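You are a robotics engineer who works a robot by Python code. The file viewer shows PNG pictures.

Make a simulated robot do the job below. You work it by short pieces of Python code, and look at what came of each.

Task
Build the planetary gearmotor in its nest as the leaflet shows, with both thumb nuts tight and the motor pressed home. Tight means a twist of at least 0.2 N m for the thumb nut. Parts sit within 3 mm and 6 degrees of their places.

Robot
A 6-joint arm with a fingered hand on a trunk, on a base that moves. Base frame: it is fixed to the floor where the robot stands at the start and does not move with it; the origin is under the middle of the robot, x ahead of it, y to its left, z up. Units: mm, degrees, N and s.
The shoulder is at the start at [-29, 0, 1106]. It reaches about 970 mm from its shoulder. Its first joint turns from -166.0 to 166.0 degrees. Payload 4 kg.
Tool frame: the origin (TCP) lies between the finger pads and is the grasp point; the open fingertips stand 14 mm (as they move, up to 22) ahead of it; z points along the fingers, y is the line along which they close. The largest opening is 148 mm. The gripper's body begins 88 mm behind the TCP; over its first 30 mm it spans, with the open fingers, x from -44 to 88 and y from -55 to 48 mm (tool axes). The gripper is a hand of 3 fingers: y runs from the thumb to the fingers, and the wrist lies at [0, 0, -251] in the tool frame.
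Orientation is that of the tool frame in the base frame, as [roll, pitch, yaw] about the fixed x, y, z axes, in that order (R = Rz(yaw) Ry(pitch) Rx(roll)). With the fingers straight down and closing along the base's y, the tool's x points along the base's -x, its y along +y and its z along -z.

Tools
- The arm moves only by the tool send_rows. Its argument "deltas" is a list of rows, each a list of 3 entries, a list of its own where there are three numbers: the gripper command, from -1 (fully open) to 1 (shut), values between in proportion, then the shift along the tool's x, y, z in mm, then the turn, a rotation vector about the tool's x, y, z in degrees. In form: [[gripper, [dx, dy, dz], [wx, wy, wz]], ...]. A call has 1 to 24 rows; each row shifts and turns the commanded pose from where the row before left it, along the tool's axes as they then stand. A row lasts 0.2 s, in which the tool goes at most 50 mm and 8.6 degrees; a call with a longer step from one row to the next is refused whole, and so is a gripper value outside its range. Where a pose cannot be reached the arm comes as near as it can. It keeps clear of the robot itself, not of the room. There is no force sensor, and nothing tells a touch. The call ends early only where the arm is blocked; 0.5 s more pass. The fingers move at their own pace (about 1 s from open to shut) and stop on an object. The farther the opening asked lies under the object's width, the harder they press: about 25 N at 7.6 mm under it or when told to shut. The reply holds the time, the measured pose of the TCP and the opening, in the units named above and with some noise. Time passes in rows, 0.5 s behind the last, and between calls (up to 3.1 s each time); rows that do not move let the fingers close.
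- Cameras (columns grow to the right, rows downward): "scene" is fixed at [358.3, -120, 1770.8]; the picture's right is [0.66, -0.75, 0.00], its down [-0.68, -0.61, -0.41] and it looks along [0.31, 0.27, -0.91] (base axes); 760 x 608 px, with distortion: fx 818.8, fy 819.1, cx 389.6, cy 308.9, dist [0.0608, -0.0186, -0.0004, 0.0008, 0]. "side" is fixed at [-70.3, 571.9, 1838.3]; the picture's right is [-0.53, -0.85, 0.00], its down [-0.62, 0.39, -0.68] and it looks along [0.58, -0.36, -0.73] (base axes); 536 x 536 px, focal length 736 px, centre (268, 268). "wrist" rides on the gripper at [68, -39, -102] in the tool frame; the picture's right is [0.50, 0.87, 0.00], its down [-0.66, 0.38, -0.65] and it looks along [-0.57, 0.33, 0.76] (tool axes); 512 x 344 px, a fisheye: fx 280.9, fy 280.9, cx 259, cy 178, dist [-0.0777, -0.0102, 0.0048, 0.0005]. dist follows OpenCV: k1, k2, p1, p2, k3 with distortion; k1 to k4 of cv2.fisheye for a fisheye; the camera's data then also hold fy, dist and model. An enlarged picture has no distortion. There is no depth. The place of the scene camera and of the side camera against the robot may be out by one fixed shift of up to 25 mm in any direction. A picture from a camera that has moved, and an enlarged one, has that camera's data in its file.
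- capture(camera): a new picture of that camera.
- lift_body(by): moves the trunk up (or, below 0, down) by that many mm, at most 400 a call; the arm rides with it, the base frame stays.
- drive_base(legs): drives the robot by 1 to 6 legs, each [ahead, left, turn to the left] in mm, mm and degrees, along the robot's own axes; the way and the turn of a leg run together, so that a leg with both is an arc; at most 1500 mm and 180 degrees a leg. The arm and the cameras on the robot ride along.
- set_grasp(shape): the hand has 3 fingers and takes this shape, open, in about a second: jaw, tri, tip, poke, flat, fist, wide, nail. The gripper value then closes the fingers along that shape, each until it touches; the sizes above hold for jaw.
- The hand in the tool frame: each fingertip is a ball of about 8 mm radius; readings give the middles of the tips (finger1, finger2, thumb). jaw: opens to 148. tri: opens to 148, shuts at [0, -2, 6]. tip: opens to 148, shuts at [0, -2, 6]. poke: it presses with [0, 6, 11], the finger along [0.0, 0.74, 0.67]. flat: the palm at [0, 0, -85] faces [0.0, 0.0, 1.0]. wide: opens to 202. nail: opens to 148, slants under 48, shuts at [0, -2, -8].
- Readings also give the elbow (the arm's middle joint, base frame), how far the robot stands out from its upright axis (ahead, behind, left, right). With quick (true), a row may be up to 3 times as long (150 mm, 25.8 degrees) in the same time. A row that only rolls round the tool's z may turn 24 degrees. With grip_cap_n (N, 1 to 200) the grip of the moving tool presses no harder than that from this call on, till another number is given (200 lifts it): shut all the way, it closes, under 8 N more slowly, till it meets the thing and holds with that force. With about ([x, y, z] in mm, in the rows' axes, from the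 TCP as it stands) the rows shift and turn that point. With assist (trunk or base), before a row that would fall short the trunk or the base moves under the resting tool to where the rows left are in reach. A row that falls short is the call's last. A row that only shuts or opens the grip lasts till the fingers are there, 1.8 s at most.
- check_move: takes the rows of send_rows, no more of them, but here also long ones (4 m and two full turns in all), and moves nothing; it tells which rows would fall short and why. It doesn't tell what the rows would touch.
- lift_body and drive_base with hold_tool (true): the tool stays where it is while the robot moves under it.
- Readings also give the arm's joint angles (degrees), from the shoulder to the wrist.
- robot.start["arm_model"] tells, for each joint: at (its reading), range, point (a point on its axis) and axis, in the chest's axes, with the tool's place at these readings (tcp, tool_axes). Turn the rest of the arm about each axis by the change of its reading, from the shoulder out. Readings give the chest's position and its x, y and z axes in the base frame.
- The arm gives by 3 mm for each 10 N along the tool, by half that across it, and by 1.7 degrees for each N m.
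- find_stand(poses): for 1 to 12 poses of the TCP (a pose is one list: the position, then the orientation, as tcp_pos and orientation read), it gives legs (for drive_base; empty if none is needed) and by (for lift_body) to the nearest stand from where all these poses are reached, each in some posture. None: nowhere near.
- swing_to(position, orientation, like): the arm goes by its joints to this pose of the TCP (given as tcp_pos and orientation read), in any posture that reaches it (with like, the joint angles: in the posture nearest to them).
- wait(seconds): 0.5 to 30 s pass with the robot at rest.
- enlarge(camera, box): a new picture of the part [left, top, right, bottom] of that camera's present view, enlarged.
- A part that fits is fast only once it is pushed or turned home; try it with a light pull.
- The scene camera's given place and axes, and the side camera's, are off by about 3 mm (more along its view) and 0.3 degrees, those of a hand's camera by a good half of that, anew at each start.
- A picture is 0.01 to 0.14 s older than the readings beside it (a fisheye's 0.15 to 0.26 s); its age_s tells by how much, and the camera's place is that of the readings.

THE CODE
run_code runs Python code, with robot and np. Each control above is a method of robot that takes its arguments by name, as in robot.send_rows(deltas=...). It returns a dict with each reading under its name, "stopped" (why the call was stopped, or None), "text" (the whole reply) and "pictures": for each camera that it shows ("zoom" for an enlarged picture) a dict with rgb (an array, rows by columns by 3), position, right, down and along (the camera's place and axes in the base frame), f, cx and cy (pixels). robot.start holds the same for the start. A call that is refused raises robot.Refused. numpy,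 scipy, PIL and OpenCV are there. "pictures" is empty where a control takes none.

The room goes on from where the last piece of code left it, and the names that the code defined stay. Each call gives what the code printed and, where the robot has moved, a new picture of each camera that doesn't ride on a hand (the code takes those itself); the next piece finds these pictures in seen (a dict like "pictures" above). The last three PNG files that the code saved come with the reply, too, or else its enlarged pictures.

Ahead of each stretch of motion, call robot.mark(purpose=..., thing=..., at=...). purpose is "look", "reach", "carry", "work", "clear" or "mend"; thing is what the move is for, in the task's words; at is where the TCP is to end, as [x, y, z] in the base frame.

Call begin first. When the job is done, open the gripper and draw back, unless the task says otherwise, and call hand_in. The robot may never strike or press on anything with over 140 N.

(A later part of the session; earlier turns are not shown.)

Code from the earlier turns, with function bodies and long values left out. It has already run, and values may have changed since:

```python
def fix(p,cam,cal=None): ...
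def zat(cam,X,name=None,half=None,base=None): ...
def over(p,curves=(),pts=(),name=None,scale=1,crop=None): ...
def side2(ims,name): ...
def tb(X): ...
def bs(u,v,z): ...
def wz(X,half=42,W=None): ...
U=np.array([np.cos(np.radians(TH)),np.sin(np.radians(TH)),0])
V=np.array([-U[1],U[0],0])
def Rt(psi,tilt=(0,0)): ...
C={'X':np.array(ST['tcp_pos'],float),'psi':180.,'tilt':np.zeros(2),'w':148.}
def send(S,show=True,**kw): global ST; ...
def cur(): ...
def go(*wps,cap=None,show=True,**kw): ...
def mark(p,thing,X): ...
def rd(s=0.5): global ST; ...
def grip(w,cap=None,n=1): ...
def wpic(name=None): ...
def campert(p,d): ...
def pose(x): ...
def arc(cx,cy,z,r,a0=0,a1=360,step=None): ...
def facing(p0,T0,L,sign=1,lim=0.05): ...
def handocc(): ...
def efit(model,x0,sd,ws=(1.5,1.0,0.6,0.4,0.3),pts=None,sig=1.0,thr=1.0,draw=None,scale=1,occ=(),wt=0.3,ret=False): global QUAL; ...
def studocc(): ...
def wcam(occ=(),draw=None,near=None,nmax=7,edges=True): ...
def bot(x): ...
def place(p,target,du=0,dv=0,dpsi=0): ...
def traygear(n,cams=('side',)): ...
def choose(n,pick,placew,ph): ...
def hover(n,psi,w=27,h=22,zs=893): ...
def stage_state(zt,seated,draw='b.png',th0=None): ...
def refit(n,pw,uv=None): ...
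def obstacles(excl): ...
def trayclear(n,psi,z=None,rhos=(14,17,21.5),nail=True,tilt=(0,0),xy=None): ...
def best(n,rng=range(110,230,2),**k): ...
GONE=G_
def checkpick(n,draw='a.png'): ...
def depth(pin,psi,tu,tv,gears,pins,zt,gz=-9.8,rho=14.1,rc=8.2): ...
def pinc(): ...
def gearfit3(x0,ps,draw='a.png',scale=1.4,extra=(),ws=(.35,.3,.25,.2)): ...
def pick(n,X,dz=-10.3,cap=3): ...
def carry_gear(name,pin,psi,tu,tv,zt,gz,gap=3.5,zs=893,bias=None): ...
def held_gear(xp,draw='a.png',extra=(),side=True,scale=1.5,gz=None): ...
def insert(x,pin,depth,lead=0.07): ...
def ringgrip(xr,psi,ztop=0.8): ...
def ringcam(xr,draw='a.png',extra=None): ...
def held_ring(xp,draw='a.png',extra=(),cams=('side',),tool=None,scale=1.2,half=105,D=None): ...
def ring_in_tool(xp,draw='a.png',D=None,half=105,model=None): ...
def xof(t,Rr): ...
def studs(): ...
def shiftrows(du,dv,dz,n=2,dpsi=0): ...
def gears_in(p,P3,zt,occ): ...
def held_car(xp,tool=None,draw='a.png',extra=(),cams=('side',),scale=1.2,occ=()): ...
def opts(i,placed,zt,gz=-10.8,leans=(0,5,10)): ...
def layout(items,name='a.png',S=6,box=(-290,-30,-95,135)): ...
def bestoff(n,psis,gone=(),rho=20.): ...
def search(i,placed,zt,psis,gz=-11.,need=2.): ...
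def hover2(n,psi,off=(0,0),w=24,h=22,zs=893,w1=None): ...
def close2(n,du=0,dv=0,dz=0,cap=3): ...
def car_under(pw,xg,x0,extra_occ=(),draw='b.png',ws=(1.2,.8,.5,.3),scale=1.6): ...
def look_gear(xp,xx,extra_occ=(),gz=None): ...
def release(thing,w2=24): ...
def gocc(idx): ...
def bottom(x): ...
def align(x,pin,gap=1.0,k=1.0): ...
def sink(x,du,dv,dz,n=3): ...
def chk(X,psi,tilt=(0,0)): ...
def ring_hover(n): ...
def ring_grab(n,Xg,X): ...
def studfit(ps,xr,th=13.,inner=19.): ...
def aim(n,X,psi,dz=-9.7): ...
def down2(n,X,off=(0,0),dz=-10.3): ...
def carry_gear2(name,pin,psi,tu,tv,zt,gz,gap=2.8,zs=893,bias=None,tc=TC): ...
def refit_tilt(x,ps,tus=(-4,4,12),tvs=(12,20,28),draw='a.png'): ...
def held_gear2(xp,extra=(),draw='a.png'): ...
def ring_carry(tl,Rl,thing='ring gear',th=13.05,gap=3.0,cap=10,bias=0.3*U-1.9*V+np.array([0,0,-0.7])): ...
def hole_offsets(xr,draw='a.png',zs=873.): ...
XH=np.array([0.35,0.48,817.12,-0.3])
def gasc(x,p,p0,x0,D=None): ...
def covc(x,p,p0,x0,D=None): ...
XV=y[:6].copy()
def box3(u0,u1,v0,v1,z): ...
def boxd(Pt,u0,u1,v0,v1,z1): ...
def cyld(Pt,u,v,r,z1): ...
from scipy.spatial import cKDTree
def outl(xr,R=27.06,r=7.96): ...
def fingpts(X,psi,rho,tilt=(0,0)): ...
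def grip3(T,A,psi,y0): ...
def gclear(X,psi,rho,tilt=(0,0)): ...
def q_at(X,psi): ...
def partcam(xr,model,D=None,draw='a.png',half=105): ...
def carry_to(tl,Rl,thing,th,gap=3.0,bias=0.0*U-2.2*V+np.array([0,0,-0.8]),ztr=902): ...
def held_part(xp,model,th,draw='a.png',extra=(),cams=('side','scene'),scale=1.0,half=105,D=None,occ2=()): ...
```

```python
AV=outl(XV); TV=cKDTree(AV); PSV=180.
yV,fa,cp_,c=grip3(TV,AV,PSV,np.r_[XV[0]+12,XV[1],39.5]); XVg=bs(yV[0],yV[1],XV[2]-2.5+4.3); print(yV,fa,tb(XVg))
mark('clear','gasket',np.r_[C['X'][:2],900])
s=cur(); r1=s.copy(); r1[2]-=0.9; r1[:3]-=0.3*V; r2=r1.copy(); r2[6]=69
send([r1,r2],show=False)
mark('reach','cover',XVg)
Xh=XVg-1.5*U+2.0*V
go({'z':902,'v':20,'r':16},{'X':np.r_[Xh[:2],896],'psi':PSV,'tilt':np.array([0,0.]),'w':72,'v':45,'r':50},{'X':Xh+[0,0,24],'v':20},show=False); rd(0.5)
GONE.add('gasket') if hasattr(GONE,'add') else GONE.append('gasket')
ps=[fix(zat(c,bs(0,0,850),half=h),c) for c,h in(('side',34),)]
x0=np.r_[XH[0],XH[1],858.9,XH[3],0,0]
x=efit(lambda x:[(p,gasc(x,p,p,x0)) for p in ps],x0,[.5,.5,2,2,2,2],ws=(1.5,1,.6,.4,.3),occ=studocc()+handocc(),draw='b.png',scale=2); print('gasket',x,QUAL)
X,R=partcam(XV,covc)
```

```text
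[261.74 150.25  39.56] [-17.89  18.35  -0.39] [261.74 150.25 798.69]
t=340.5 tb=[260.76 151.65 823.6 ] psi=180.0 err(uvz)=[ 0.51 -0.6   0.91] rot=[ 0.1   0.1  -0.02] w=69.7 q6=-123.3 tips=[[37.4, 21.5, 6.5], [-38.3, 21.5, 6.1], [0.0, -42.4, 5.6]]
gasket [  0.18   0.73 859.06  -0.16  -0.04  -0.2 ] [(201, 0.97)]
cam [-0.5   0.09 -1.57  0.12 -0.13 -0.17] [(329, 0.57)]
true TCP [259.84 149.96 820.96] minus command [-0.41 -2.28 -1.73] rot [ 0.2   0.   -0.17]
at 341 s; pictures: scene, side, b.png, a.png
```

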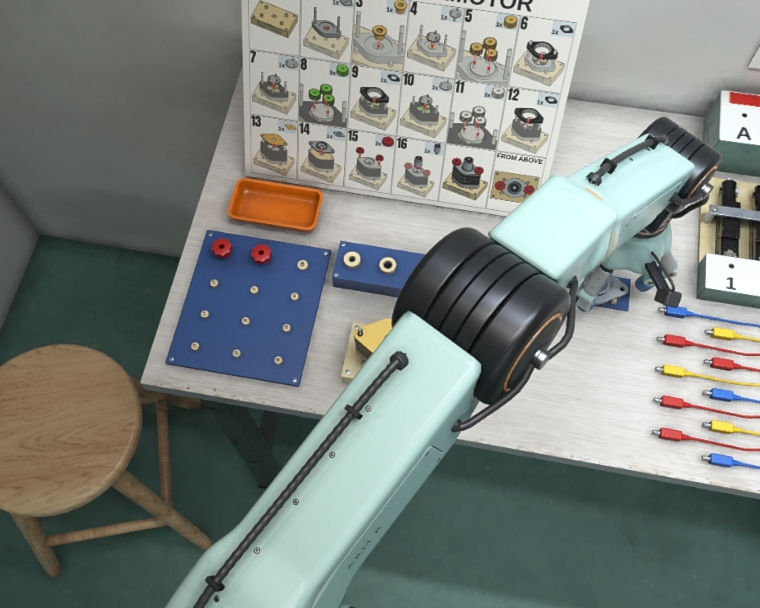

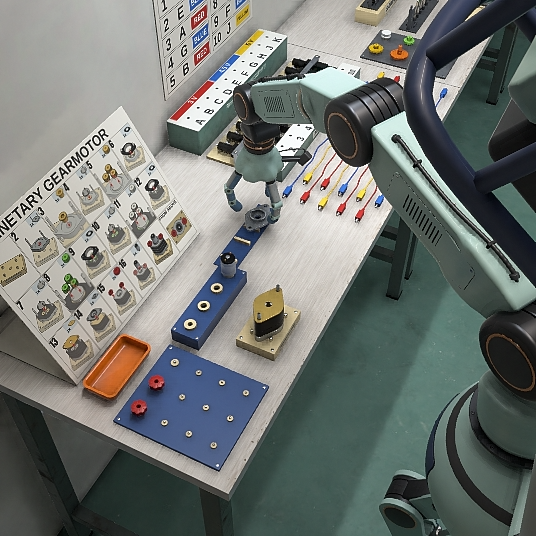

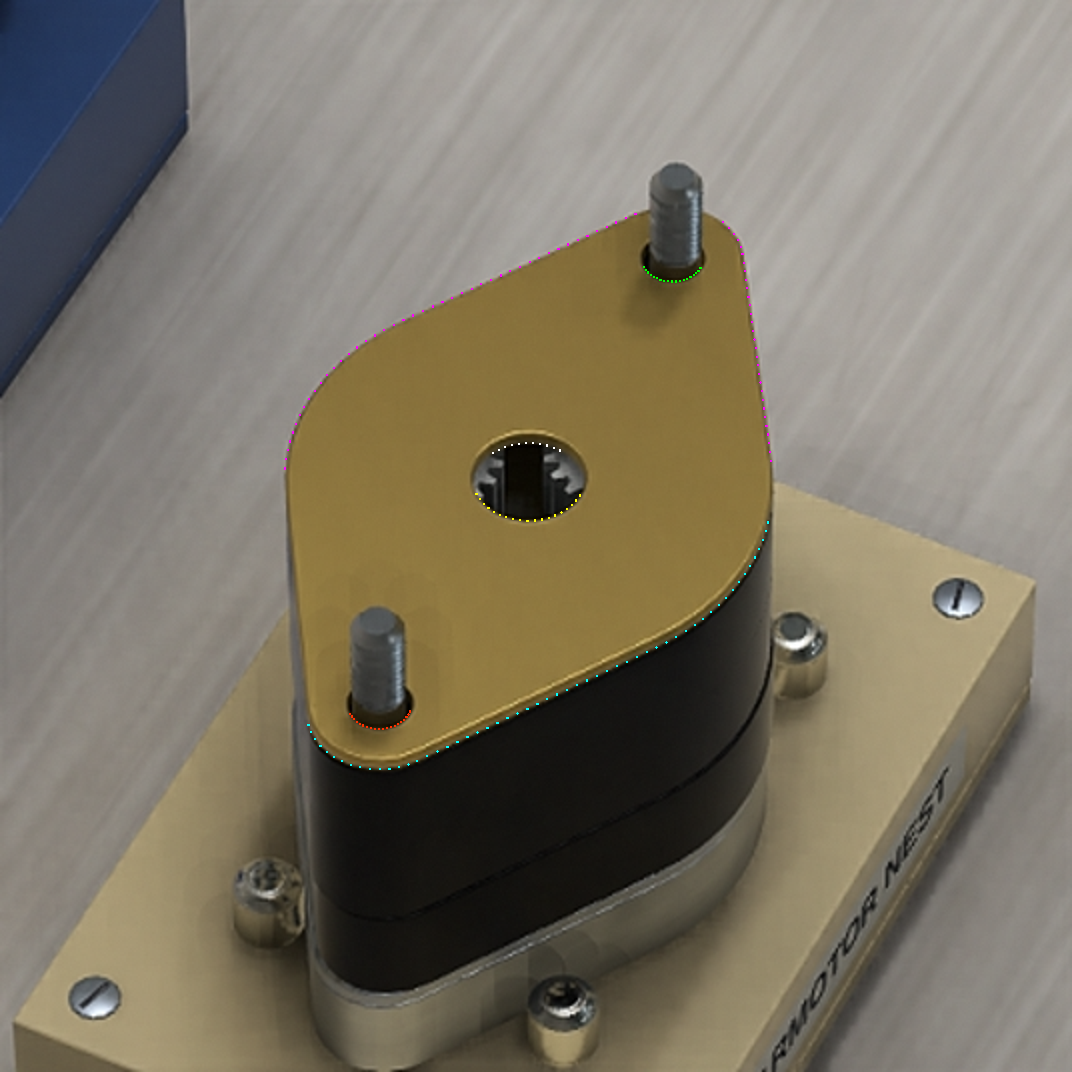

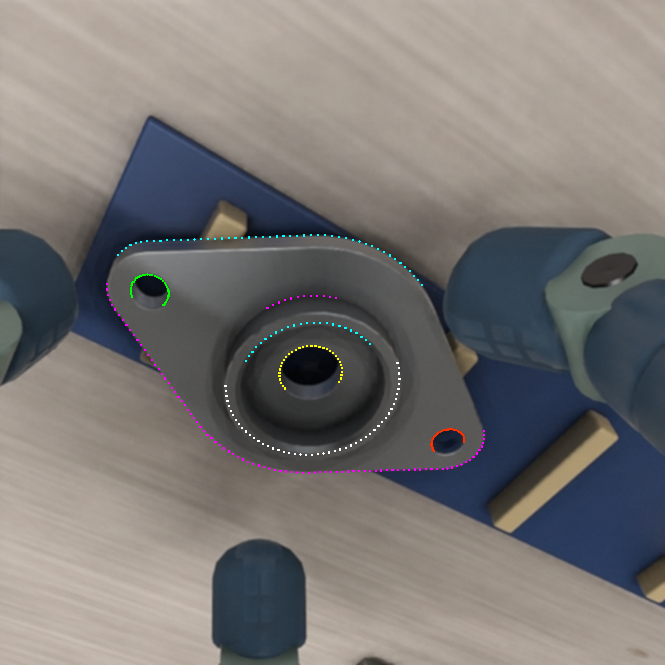

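```python
Xt=C['X']+1.5*U-0.7*V+[0,0,-22.8]
go({'X':Xt+[0,0,12],'v':8,'r':3},{'X':Xt+[0,0,3],'v':7,'r':1},{'X':Xt,'v':3,'w':68},show=False); grip(0,cap=7)
tl,Rl=ring_in_tool(XV,draw='a.png',model=covc); print(xof(C['X']+Rt(C['psi'],C['tilt'])@tl,Rt(C['psi'],C['tilt'])@Rl))
```

```text
t=343.2 tb=[260.94 150.6  801.1 ] psi=180.0 err(uvz)=[-0.8  -0.95  1.21] rot=[ 0.1   0.1  -0.02] w=57.8 q6=-123.4 tips=[[33.3, 18.1, 6.4], [-31.5, 18.0, 6.1], [-0.1, -36.1, 5.3]]
wrist-only [246.82 149.02 799.76  -0.1   -0.53  -0.75] [(312, 0.64)] in tool [-1.12 12.99  1.12]
[248.75 152.67 798.78  -0.15  -0.59  -0.64]
at 343 s; pictures: scene, side, a.png
```

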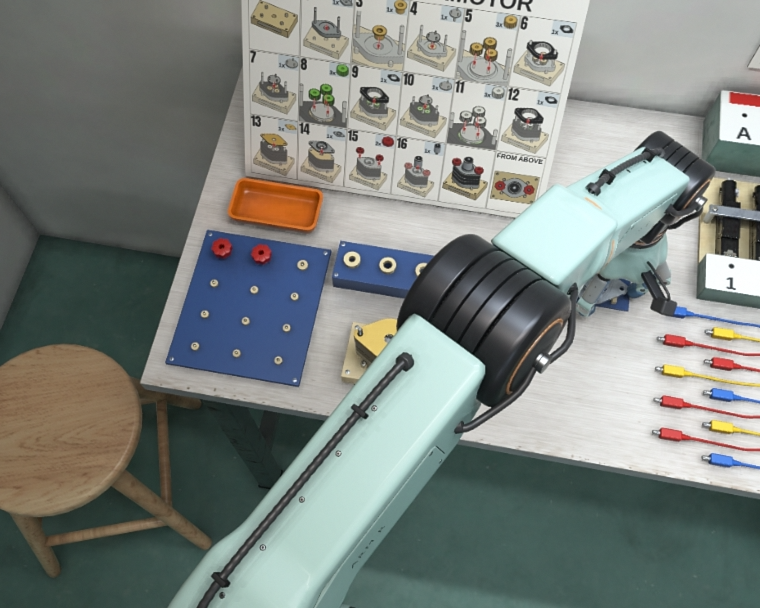

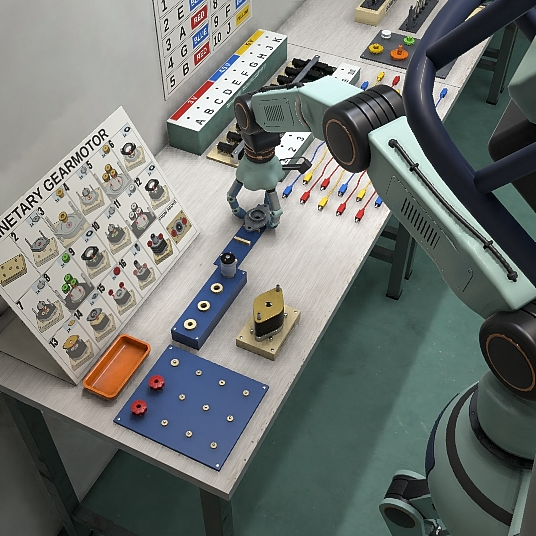

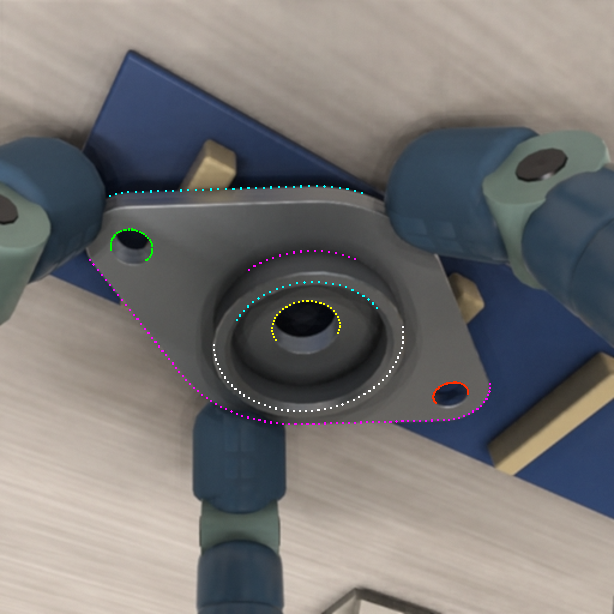

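```python
tg,psi,tilt=carry_to(tl,Rl,'cover',4.96,gap=3.0,bias=-0.6*U-1.7*V+np.array([0,0,-1.0]))
tilt=tilt*0.5
mark('carry','cover',tg-[0,0,17])
go({'dz':10,'v':8,'r':3},{'X':np.r_[C['X'][:2],890],'v':34,'r':60},{'X':np.r_[tg[:2],903],'psi':psi,'tilt':tilt,'v':40,'r':9},{'X':tg,'v':7},show=False,cap=8); rd(0.6)
xp=xof(C['X']+Rt(C['psi'],C['tilt'])@tl,Rt(C['psi'],C['tilt'])@Rl); xp[:3]+=[-.6,-1.7,-1]
xv,tl_,ps=held_part(xp,covc,4.96,extra=studs())
```

```text
t=346.9 tb=[ 12.67   1.27 885.4 ] psi=180.0 err(uvz)=[-1.28  0.25  2.23] rot=[-0.01  0.07  0.13] w=57.1 q6=-106.8 tips=[[33.3, 18.1, 6.4], [-31.5, 18.0, 6.1], [-0.2, -34.8, 5.8]]
cam [-0.14  0.54 -1.27  0.02 -0.06 -0.1 ] res [0.1 0.7 1.5 8.8 0.1]
true TCP [ 12.71  -0.04 883.44] minus command [-1.24 -1.06  0.27] rot [-0.07  0.02 -0.  ]
part [ -1.1    1.64 881.95   0.01  -0.76  -0.59] [(310, 0.56), (291, 0.72), (94, 0.7)] in tool [-1.64 13.81  1.56]
fixed only [ -1.29   1.56 882.22  -0.01  -0.61  -0.57] [(292, 0.71), (94, 0.82)]
hole -1 [-37.1    1.63 881.58]
hole 1 [ 34.9    1.65 882.32]
at 347 s; pictures: scene, side, a.png
```

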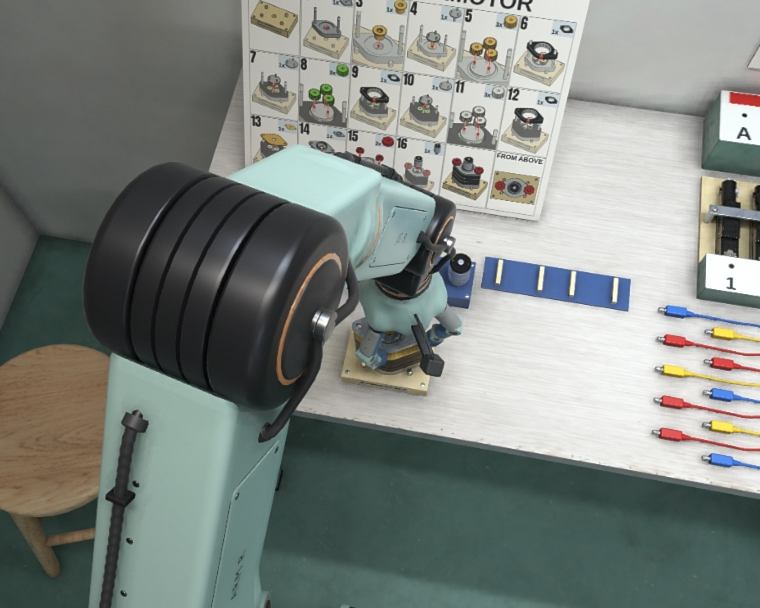

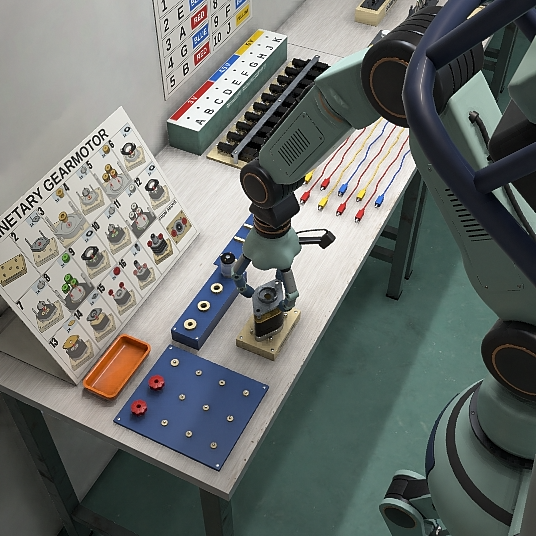

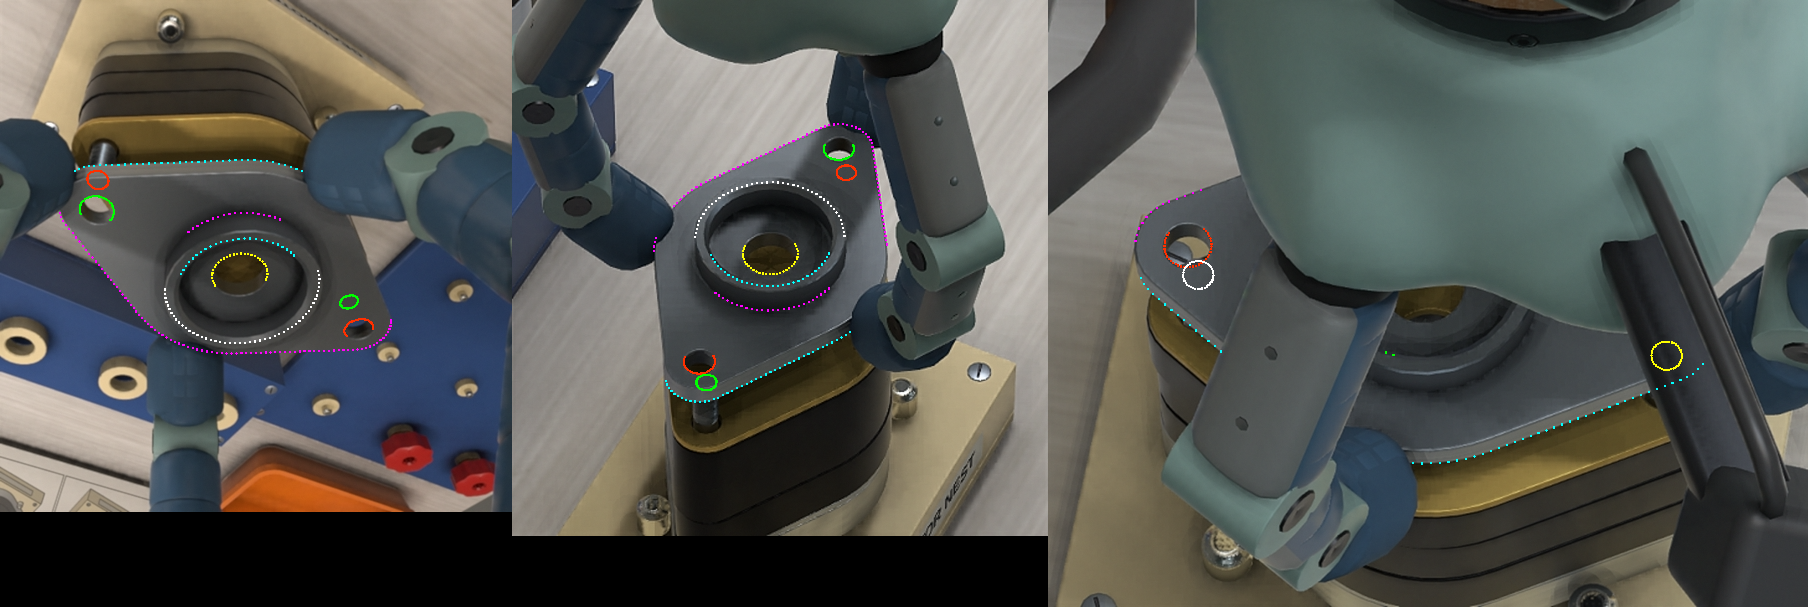

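```python
wp=place([-1.2,1.6,882.1],[0.1,0.7,879.8],0.6,0.5,-0.3)
go(dict(wp,v=2,r=0.5),show=False); rd(0.5)
xv,tl_,ps=held_part(np.r_[0.3,0.5,879.,-0.3,0,0],covc,4.96,extra=studs())
```

```text
t=348.4 tb=[ 14.6   -0.37 881.3 ] psi=179.5 err(uvz)=[-0.65 -0.4   0.57] rot=[-0.2   0.07 -0.07] w=55.8 q6=-108.2 tips=[[32.2, 19.2, 6.1], [-31.7, 19.4, 6.0], [-0.1, -35.6, 5.9]]
cam [ 0.42  0.73 -1.55  0.09  0.03 -0.08] res [ 0.2  1.2  0.9 14.6  0.3]
true TCP [ 13.84  -1.11 880.04] minus command [-1.41 -1.14 -0.68] rot [-0.25  0.08 -0.21]
part [ -0.48   0.73 878.47  -0.55  -0.24   0.57] [(314, 0.49), (310, 0.73), (97, 0.76)] in tool [-1.67 14.32  1.79]
fixed only [ -0.58   0.7  878.68  -0.56   0.11   0.56] [(310, 0.8), (96, 0.86)]
hole -1 [-36.48   1.08 878.83]
hole 1 [ 35.51   0.38 878.12]
at 348 s; pictures: scene, side, a.png
```

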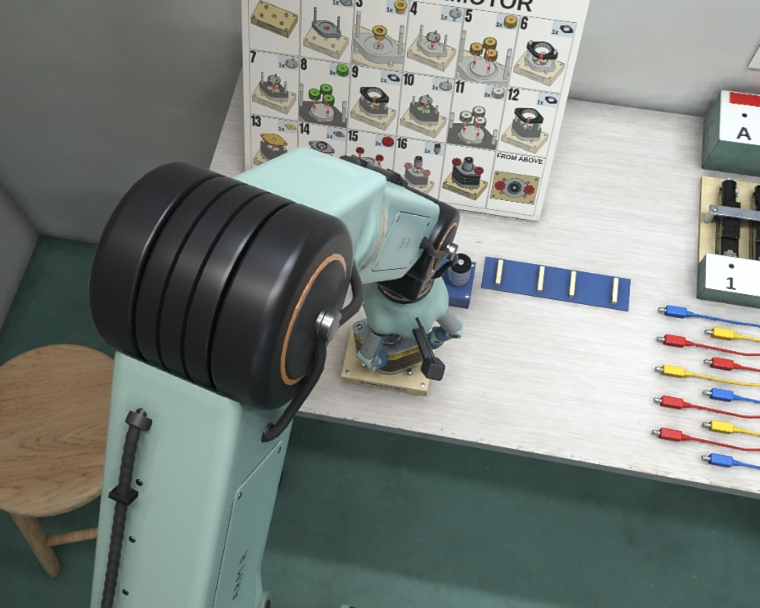

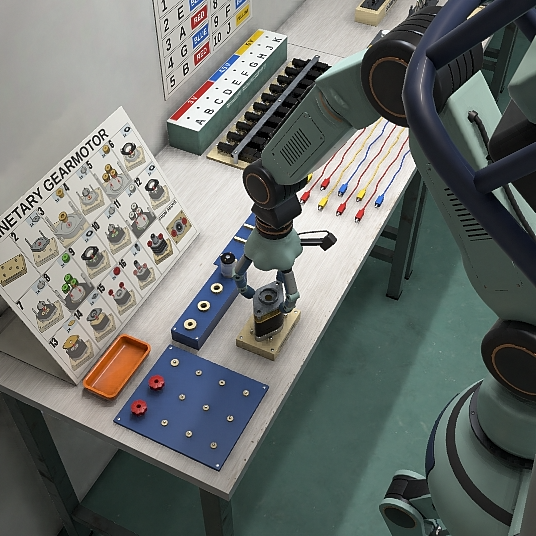

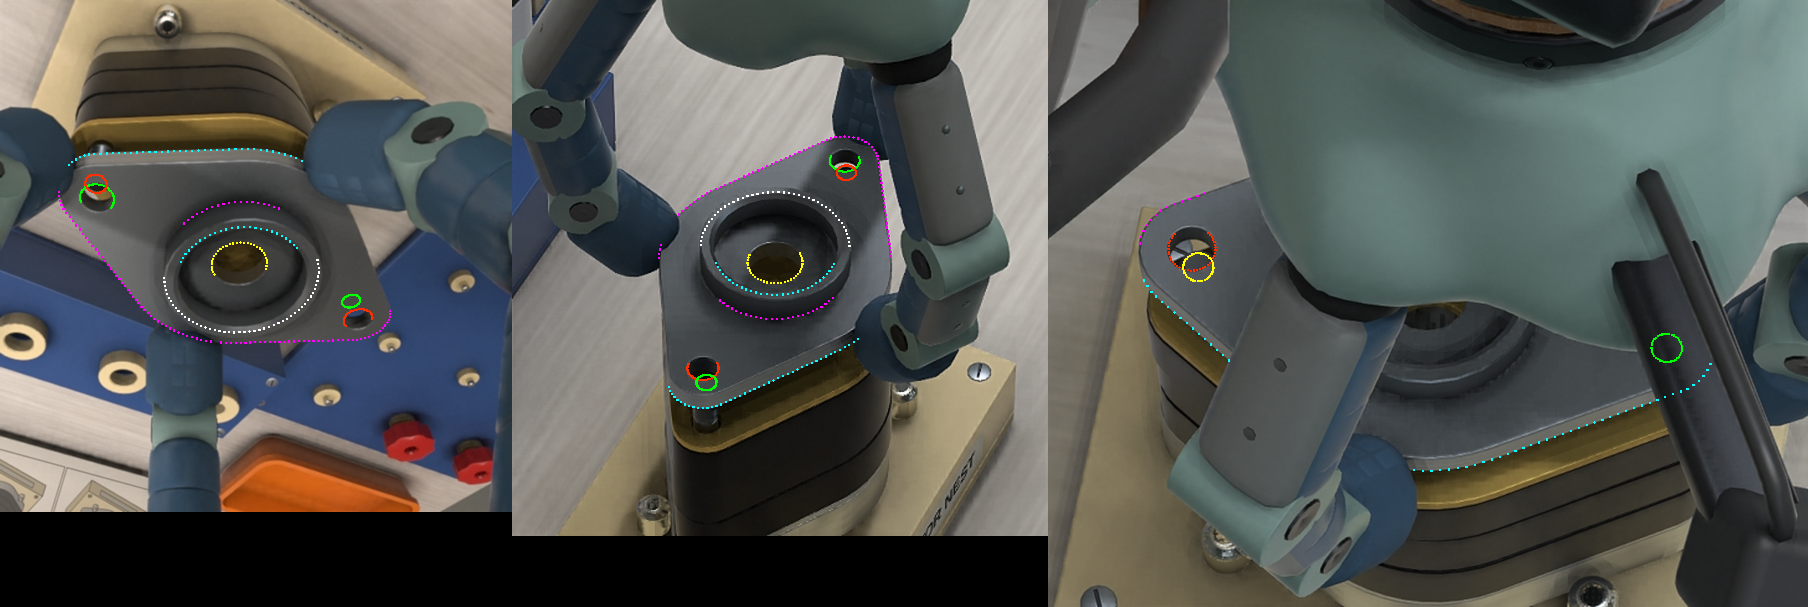

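```python
wp=place([-0.53,0.72,878.6],[0.5,0.5,878.0],0.0,-0.5,0.15)
X2=wp['X']+[0,0,-10.6]+0.15*U
go(dict(wp,v=1.2,r=0.3),{'X':X2,'v':3.5},show=False,cap=5); rd(0.5)
xv,tl_,ps=held_part(np.r_[0.3,0.5,867.4,-0.3,0,0],covc,4.96,extra=studs())
```

```text
t=350.2 tb=[ 15.06  -0.77 870.1 ] psi=179.5 err(uvz)=[-1.35 -0.62  0.43] rot=[-0.1   0.17 -0.22] w=56.8 q6=-107.6 tips=[[32.2, 19.2, 6.1], [-31.7, 19.4, 6.0], [-0.3, -35.3, 6.6]]
cam [-0.93  0.76 -2.21  0.06 -0.02 -0.07] res [ 0.   0.6  1.2 16.4  0.1]
true TCP [ 15.07  -1.6  868.93] minus command [-1.34 -1.45 -0.73] rot [-0.12  0.13 -0.32]
part [  0.96   0.14 867.37  -0.63   0.04   0.28] [(307, 0.61), (291, 0.63), (88, 0.6)] in tool [-1.57 14.12  1.67]
fixed only [  0.76   0.11 867.75  -0.58   0.48   0.14] [(293, 0.7), (89, 0.81)]
hole -1 [-35.04   0.54 867.55]
hole 1 [ 36.96  -0.25 867.19]
at 350 s; pictures: scene, side, a.png
```

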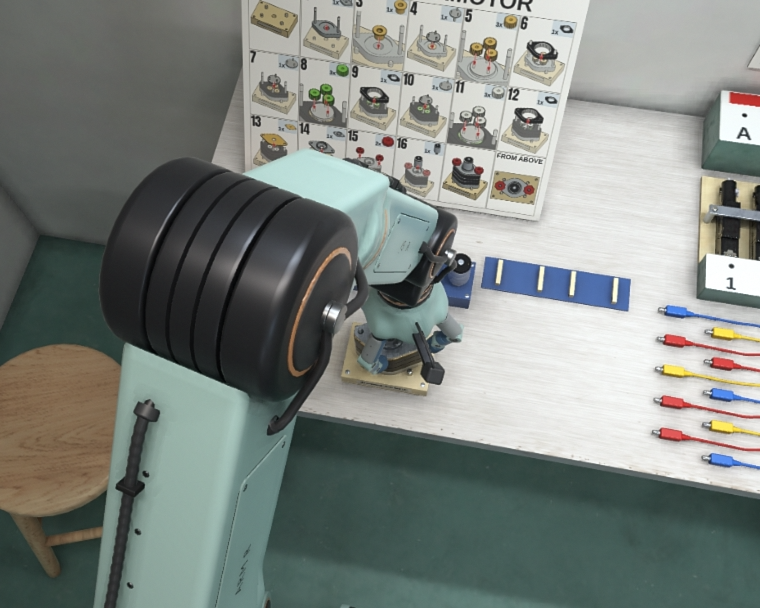

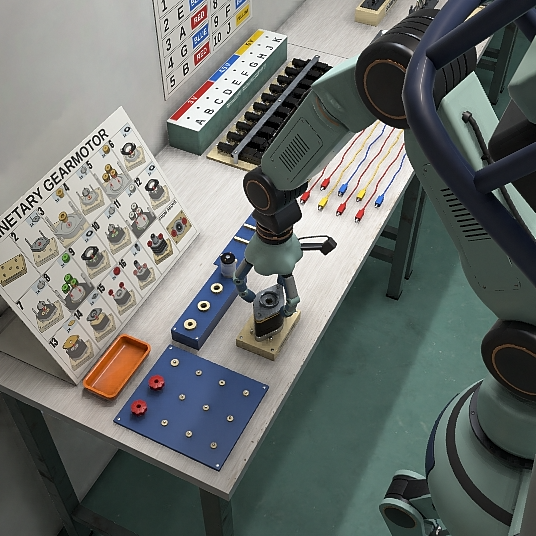

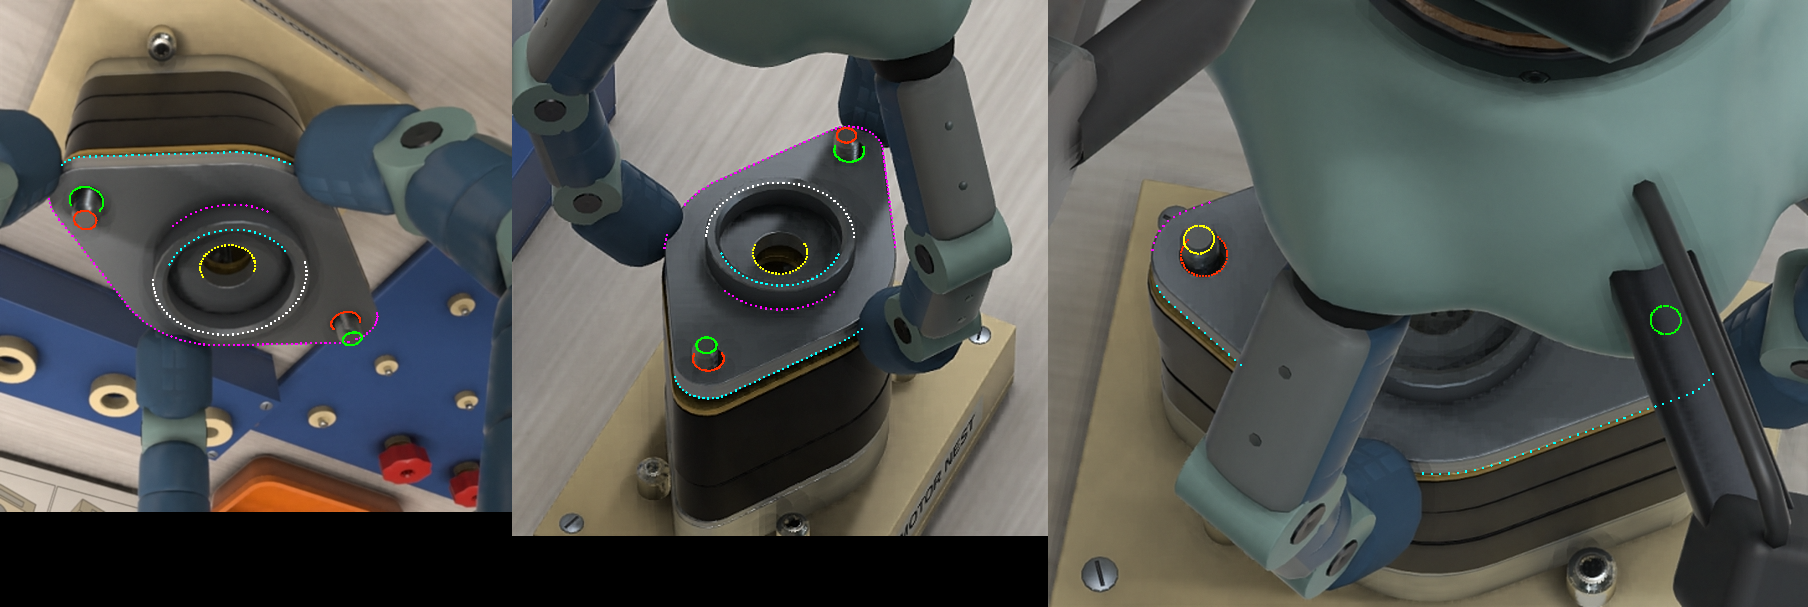

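```python
wp=place([0.85,0.12,867.5],[0.38,0.45,867.2],-0.1,-0.1,0.28)
r0=np.r_[wp['X'],wp['psi'],wp['tilt'],0.]
rows=[r0]+[r0+np.r_[0,0,-d,0,0,0,0] for d in(0.7,1.9,3.0,3.4)]
send(rows,show=False); rd(0.5)
xv,tl_,ps=held_part(np.r_[0.3,0.5,864.3,-0.3,0,0],covc,4.96,extra=studs())
```

```text
t=351.9 tb=[ 14.31   1.09 866.9 ] psi=180.0 err(uvz)=[-1.63  0.83  0.91] rot=[-0.11  0.17 -0.  ] w=56.9 q6=-107.9 tips=[[32.2, 19.2, 6.1], [-31.7, 19.4, 6.0], [0.3, -35.2, 5.9]]
cam [ 0.24  0.12 -0.64  0.07  0.13 -0.11] res [ 0.3  0.7  1.6 17.   0.3]
true TCP [ 14.71   0.09 865.38] minus command [-1.23 -0.17 -0.61] rot [-0.19  0.2  -0.11]
part [  0.69   1.2  864.4   -0.47  -0.62  -0.08] [(295, 0.59), (280, 0.61), (74, 0.8)] in tool [-1.07 14.02  1.07]
fixed only [  0.6    1.17 864.61  -0.42  -0.35  -0.05] [(280, 0.66), (76, 0.87)]
hole -1 [-35.31   1.49 864.35]
hole 1 [ 36.69   0.91 864.45]
at 352 s; pictures: scene, side, a.png
```

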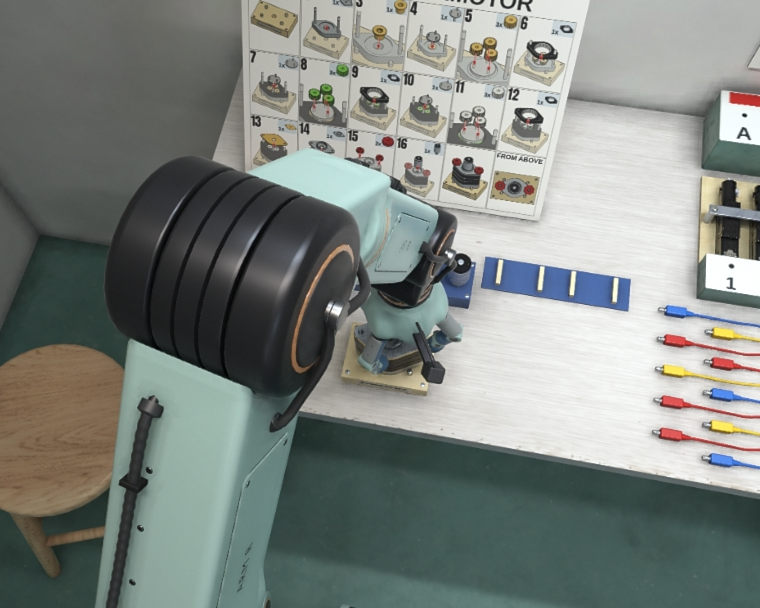

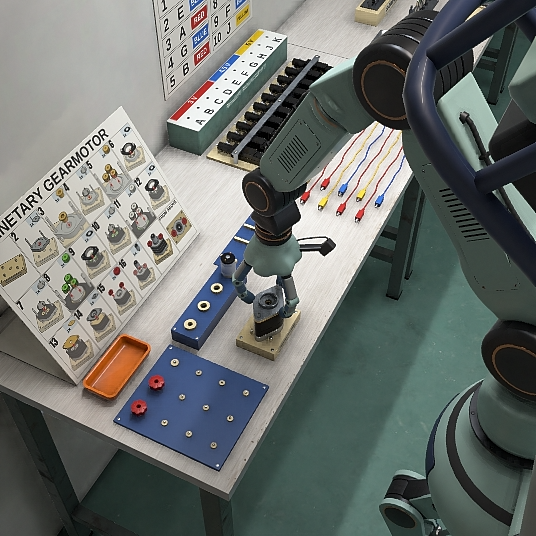

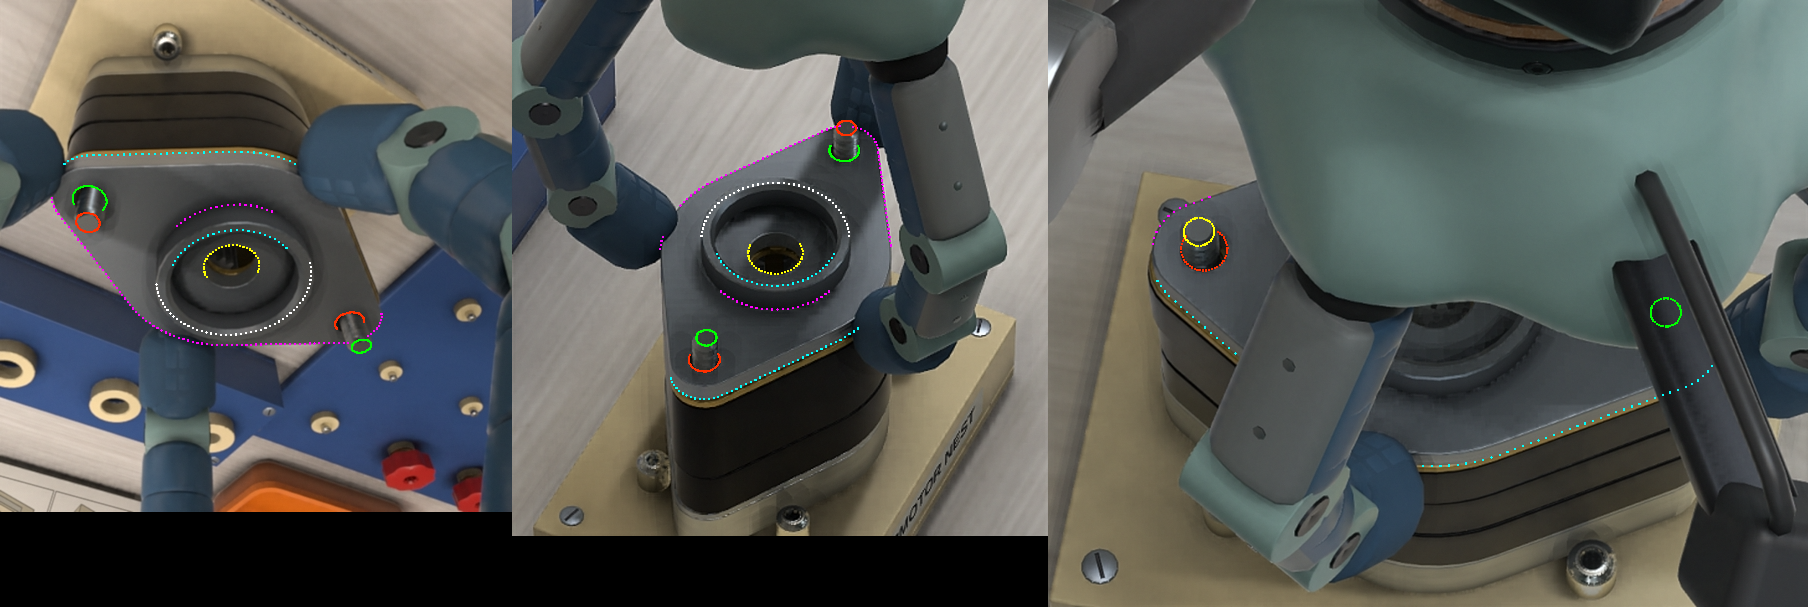

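```python
NP=[]
for c in ([-250.3,113.5,802],[-195.8,113.9,802]):
    NP.append([fix(zat('scene',bs(*c),half=22),'scene'),fix(zat('side',bs(*c),half=16),'side')])
side2([over(p,[],scale=1.4) for p in NP[0]],'a.png'); side2([over(p,[],scale=1.4) for p in NP[1]],'b.png')
W=wpic(); pw=fix(wz(bs(-215,113,802),42,W),'wrist'); over(pw,[],scale=2,name='c.png'); NPW=pw; print(tb(pw['position']))
```

```text
[ 54.82 -64.78 966.87]
at 352 s; pictures: a.png, b.png, c.png
```

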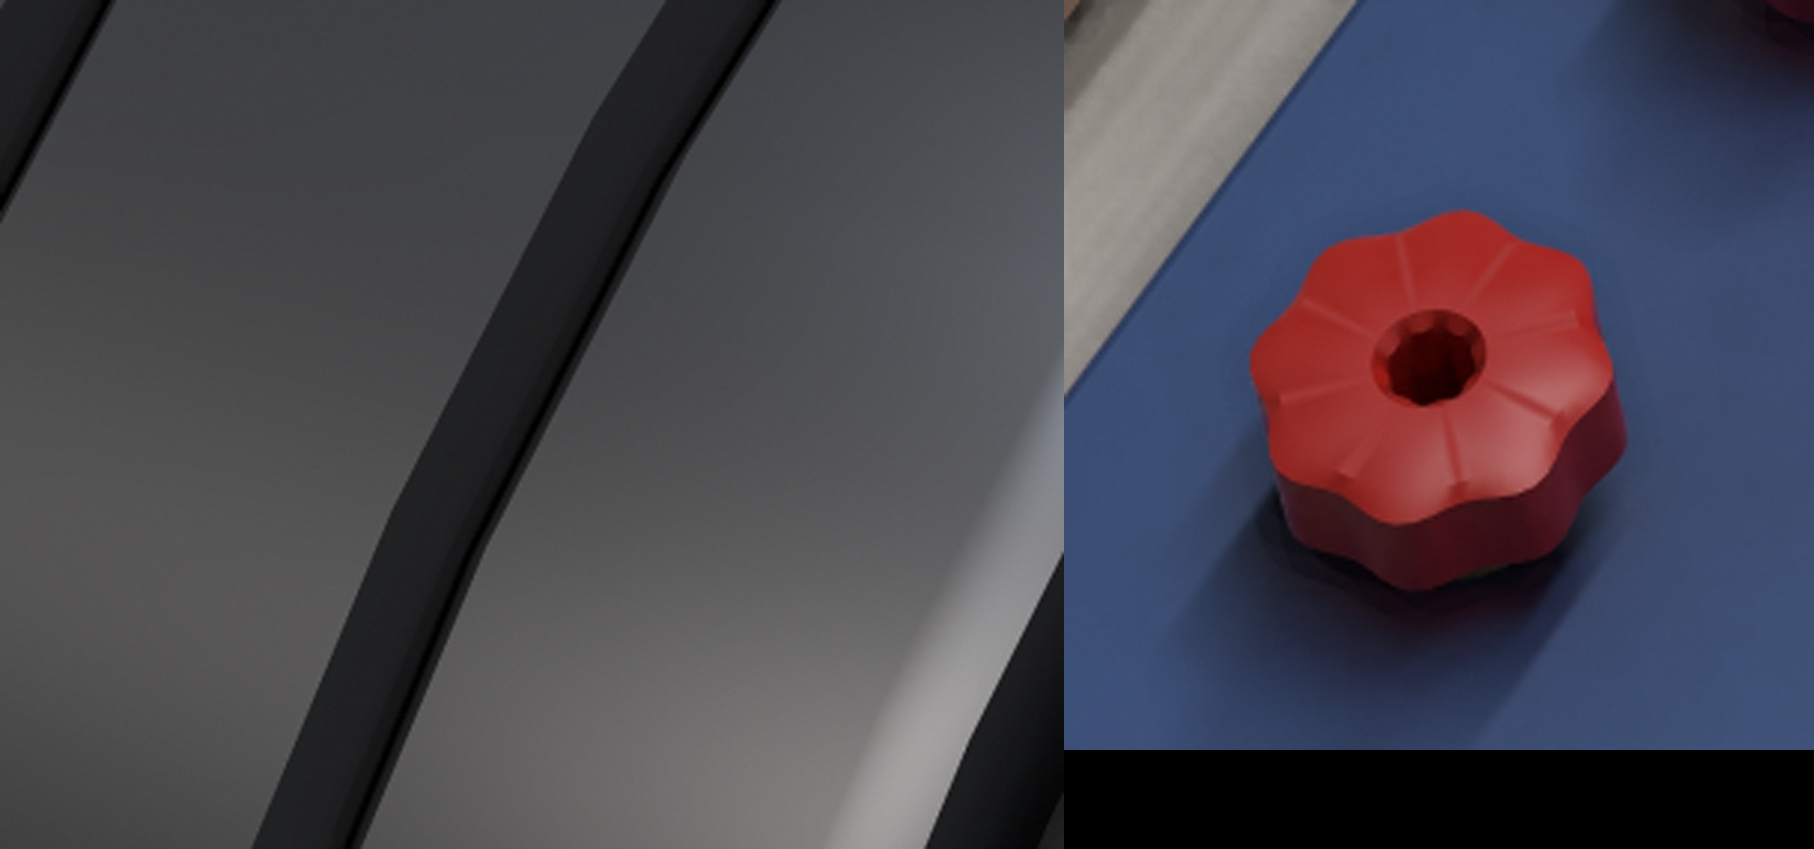

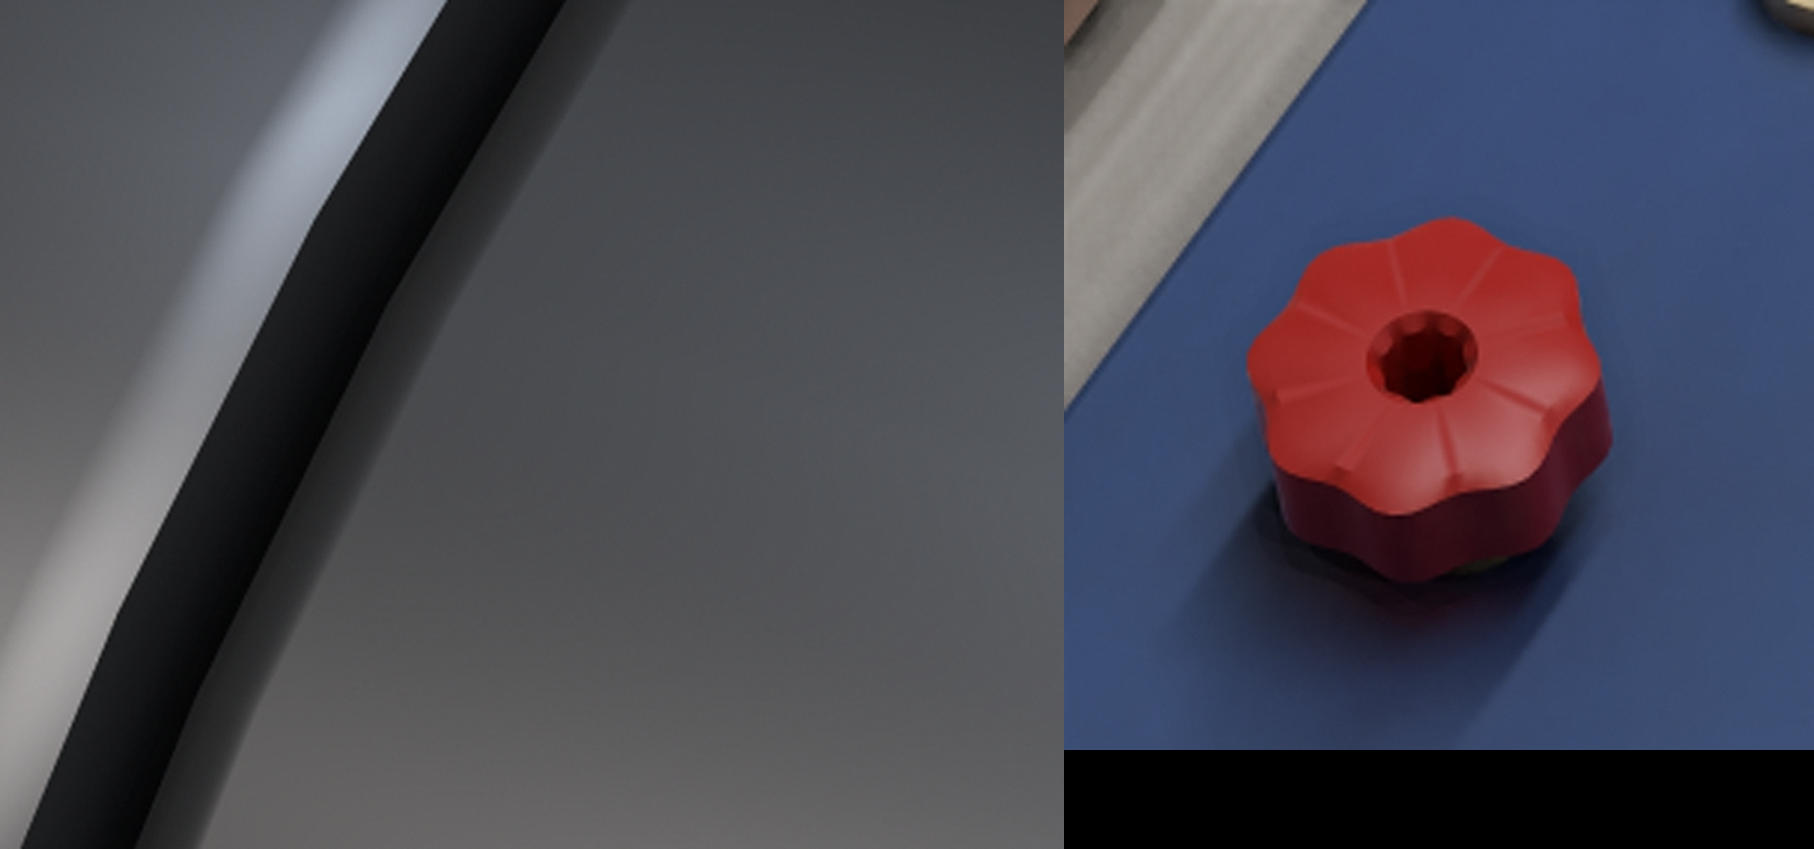

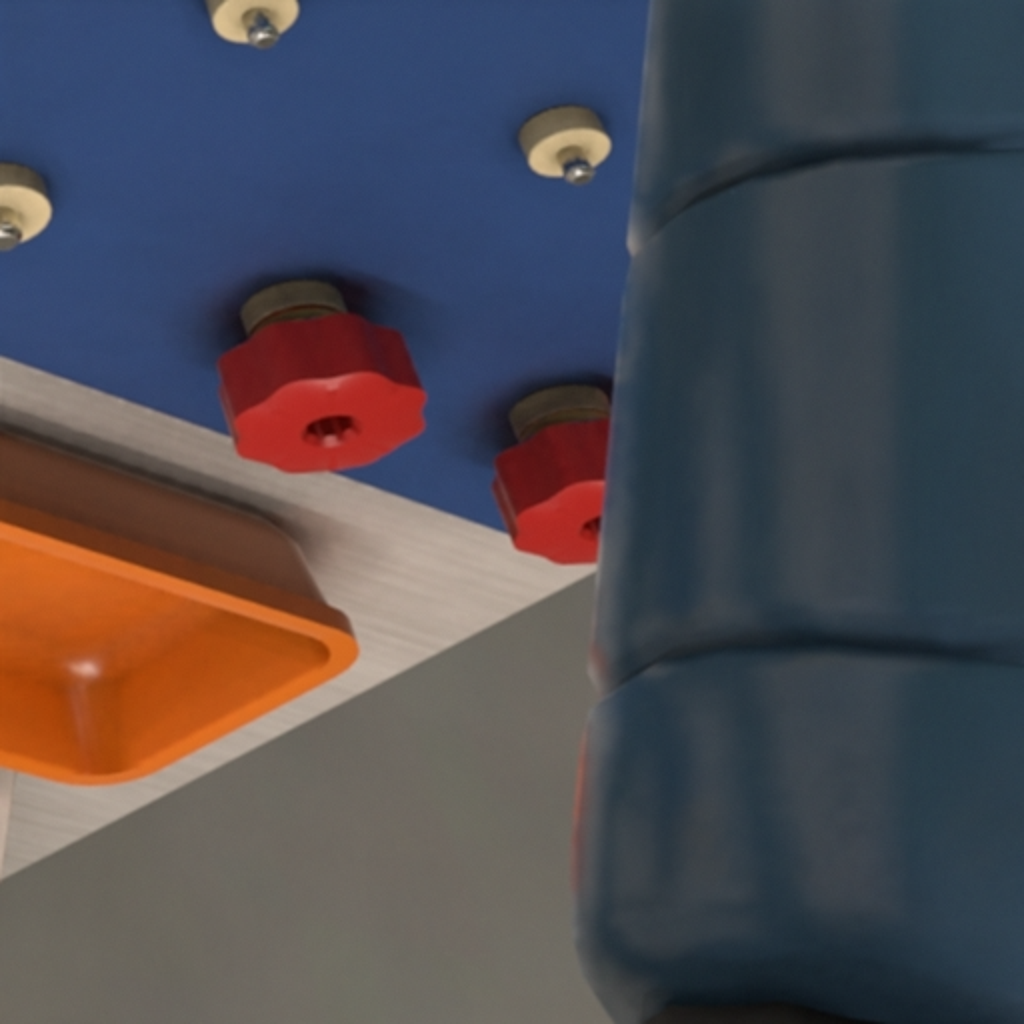

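```python
ND=dict(r=12.3,a=0.7,t=9.5,hr=3.9,H=15.3,hub=6.5)
TT=np.radians(np.arange(0,360,3.))
def star(D,z=0): r=D['r']+D['a']*np.cos(8*TT); return np.c_[r*np.cos(TT),r*np.sin(TT),z+0*TT]
def nutc(x,p,p0,x0,D=None):
    D=D or ND; T=pose(x); T0=pose(x0); A=np.c_[12*np.cos(TT),12*np.sin(TT),0*TT]
    cs=[T(star(D,-0.15)[i]) for i in facing(p0,T0,A,-1,0.0)]+[T(star(D,-0.15)[i]) for i in facing(p0,T0,A,1,0.1)]+[T(star(D,-D['t'])[i]) for i in facing(p0,T0,A,1,0.25)]
    return cs+[T(arc(0,0,0,3.9)*D['hr']/3.9)]
def nutphase(ps,x0):
    best=[]
    for ph in np.arange(0,45,7.5):
        x1=np.r_[x0[:3],ph,x0[4:6]]
        x=efit(lambda x:[(p,nutc(x,p,p,x1)) for p in ps],x1,[1,1,1,5,.3,.3],ws=(1,.6),occ=handocc()); best.append((sum(a*b for a,b in QUAL),x))
    return max(best,key=lambda t:t[0])[1]
W,dW,qb=wcam(occ=[('dia',np.r_[XH[:4]],z,3.) for z in(864,857,845,832)]); pw=campert(fix(wz(bs(-195.8,113.9,802),30,W),'wrist'),dW)
x2=nutphase([NP[1][1]],np.r_[-195.8,113.9,806.6,0,0,0]); print(x2,QUAL)
def mk(y): return dict(ND,r=y[0],a=y[1],t=y[2],hr=y[3])
x0=x2.copy()
y=efit(lambda y:[(p,nutc(np.r_[y[:4],0,0],p,p,x0,mk(y[4:]))) for p in (NP[1][1],)],np.r_[x2[:4],12.3,.7,9.5,3.9],[1,1,.2,3,1,.5,2,1],ws=(1.5,1,.6,.4,.3),draw='a.png',scale=1.6); print(y,QUAL)
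over(pw,nutc(np.r_[y[:4],0,0],pw,pw,x0,mk(y[4:]))+[pose([y[0],y[1],z])(arc(0,0,0,7)) for z in(787.3,791.3)],scale=2,name='b.png')
```

```text
cam [ 0.24  0.12 -0.64  0.07  0.13 -0.11] res [ 0.3  0.7  1.6 17.1  0.3]
[-196.05  113.68  806.52   29.02    0.05    0.  ] [(204, 0.46)]
[-196.76  113.4   806.5    22.99   12.75    0.64    9.14    3.12] [(206, 0.95)]
at 352 s; pictures: a.png, b.png
```

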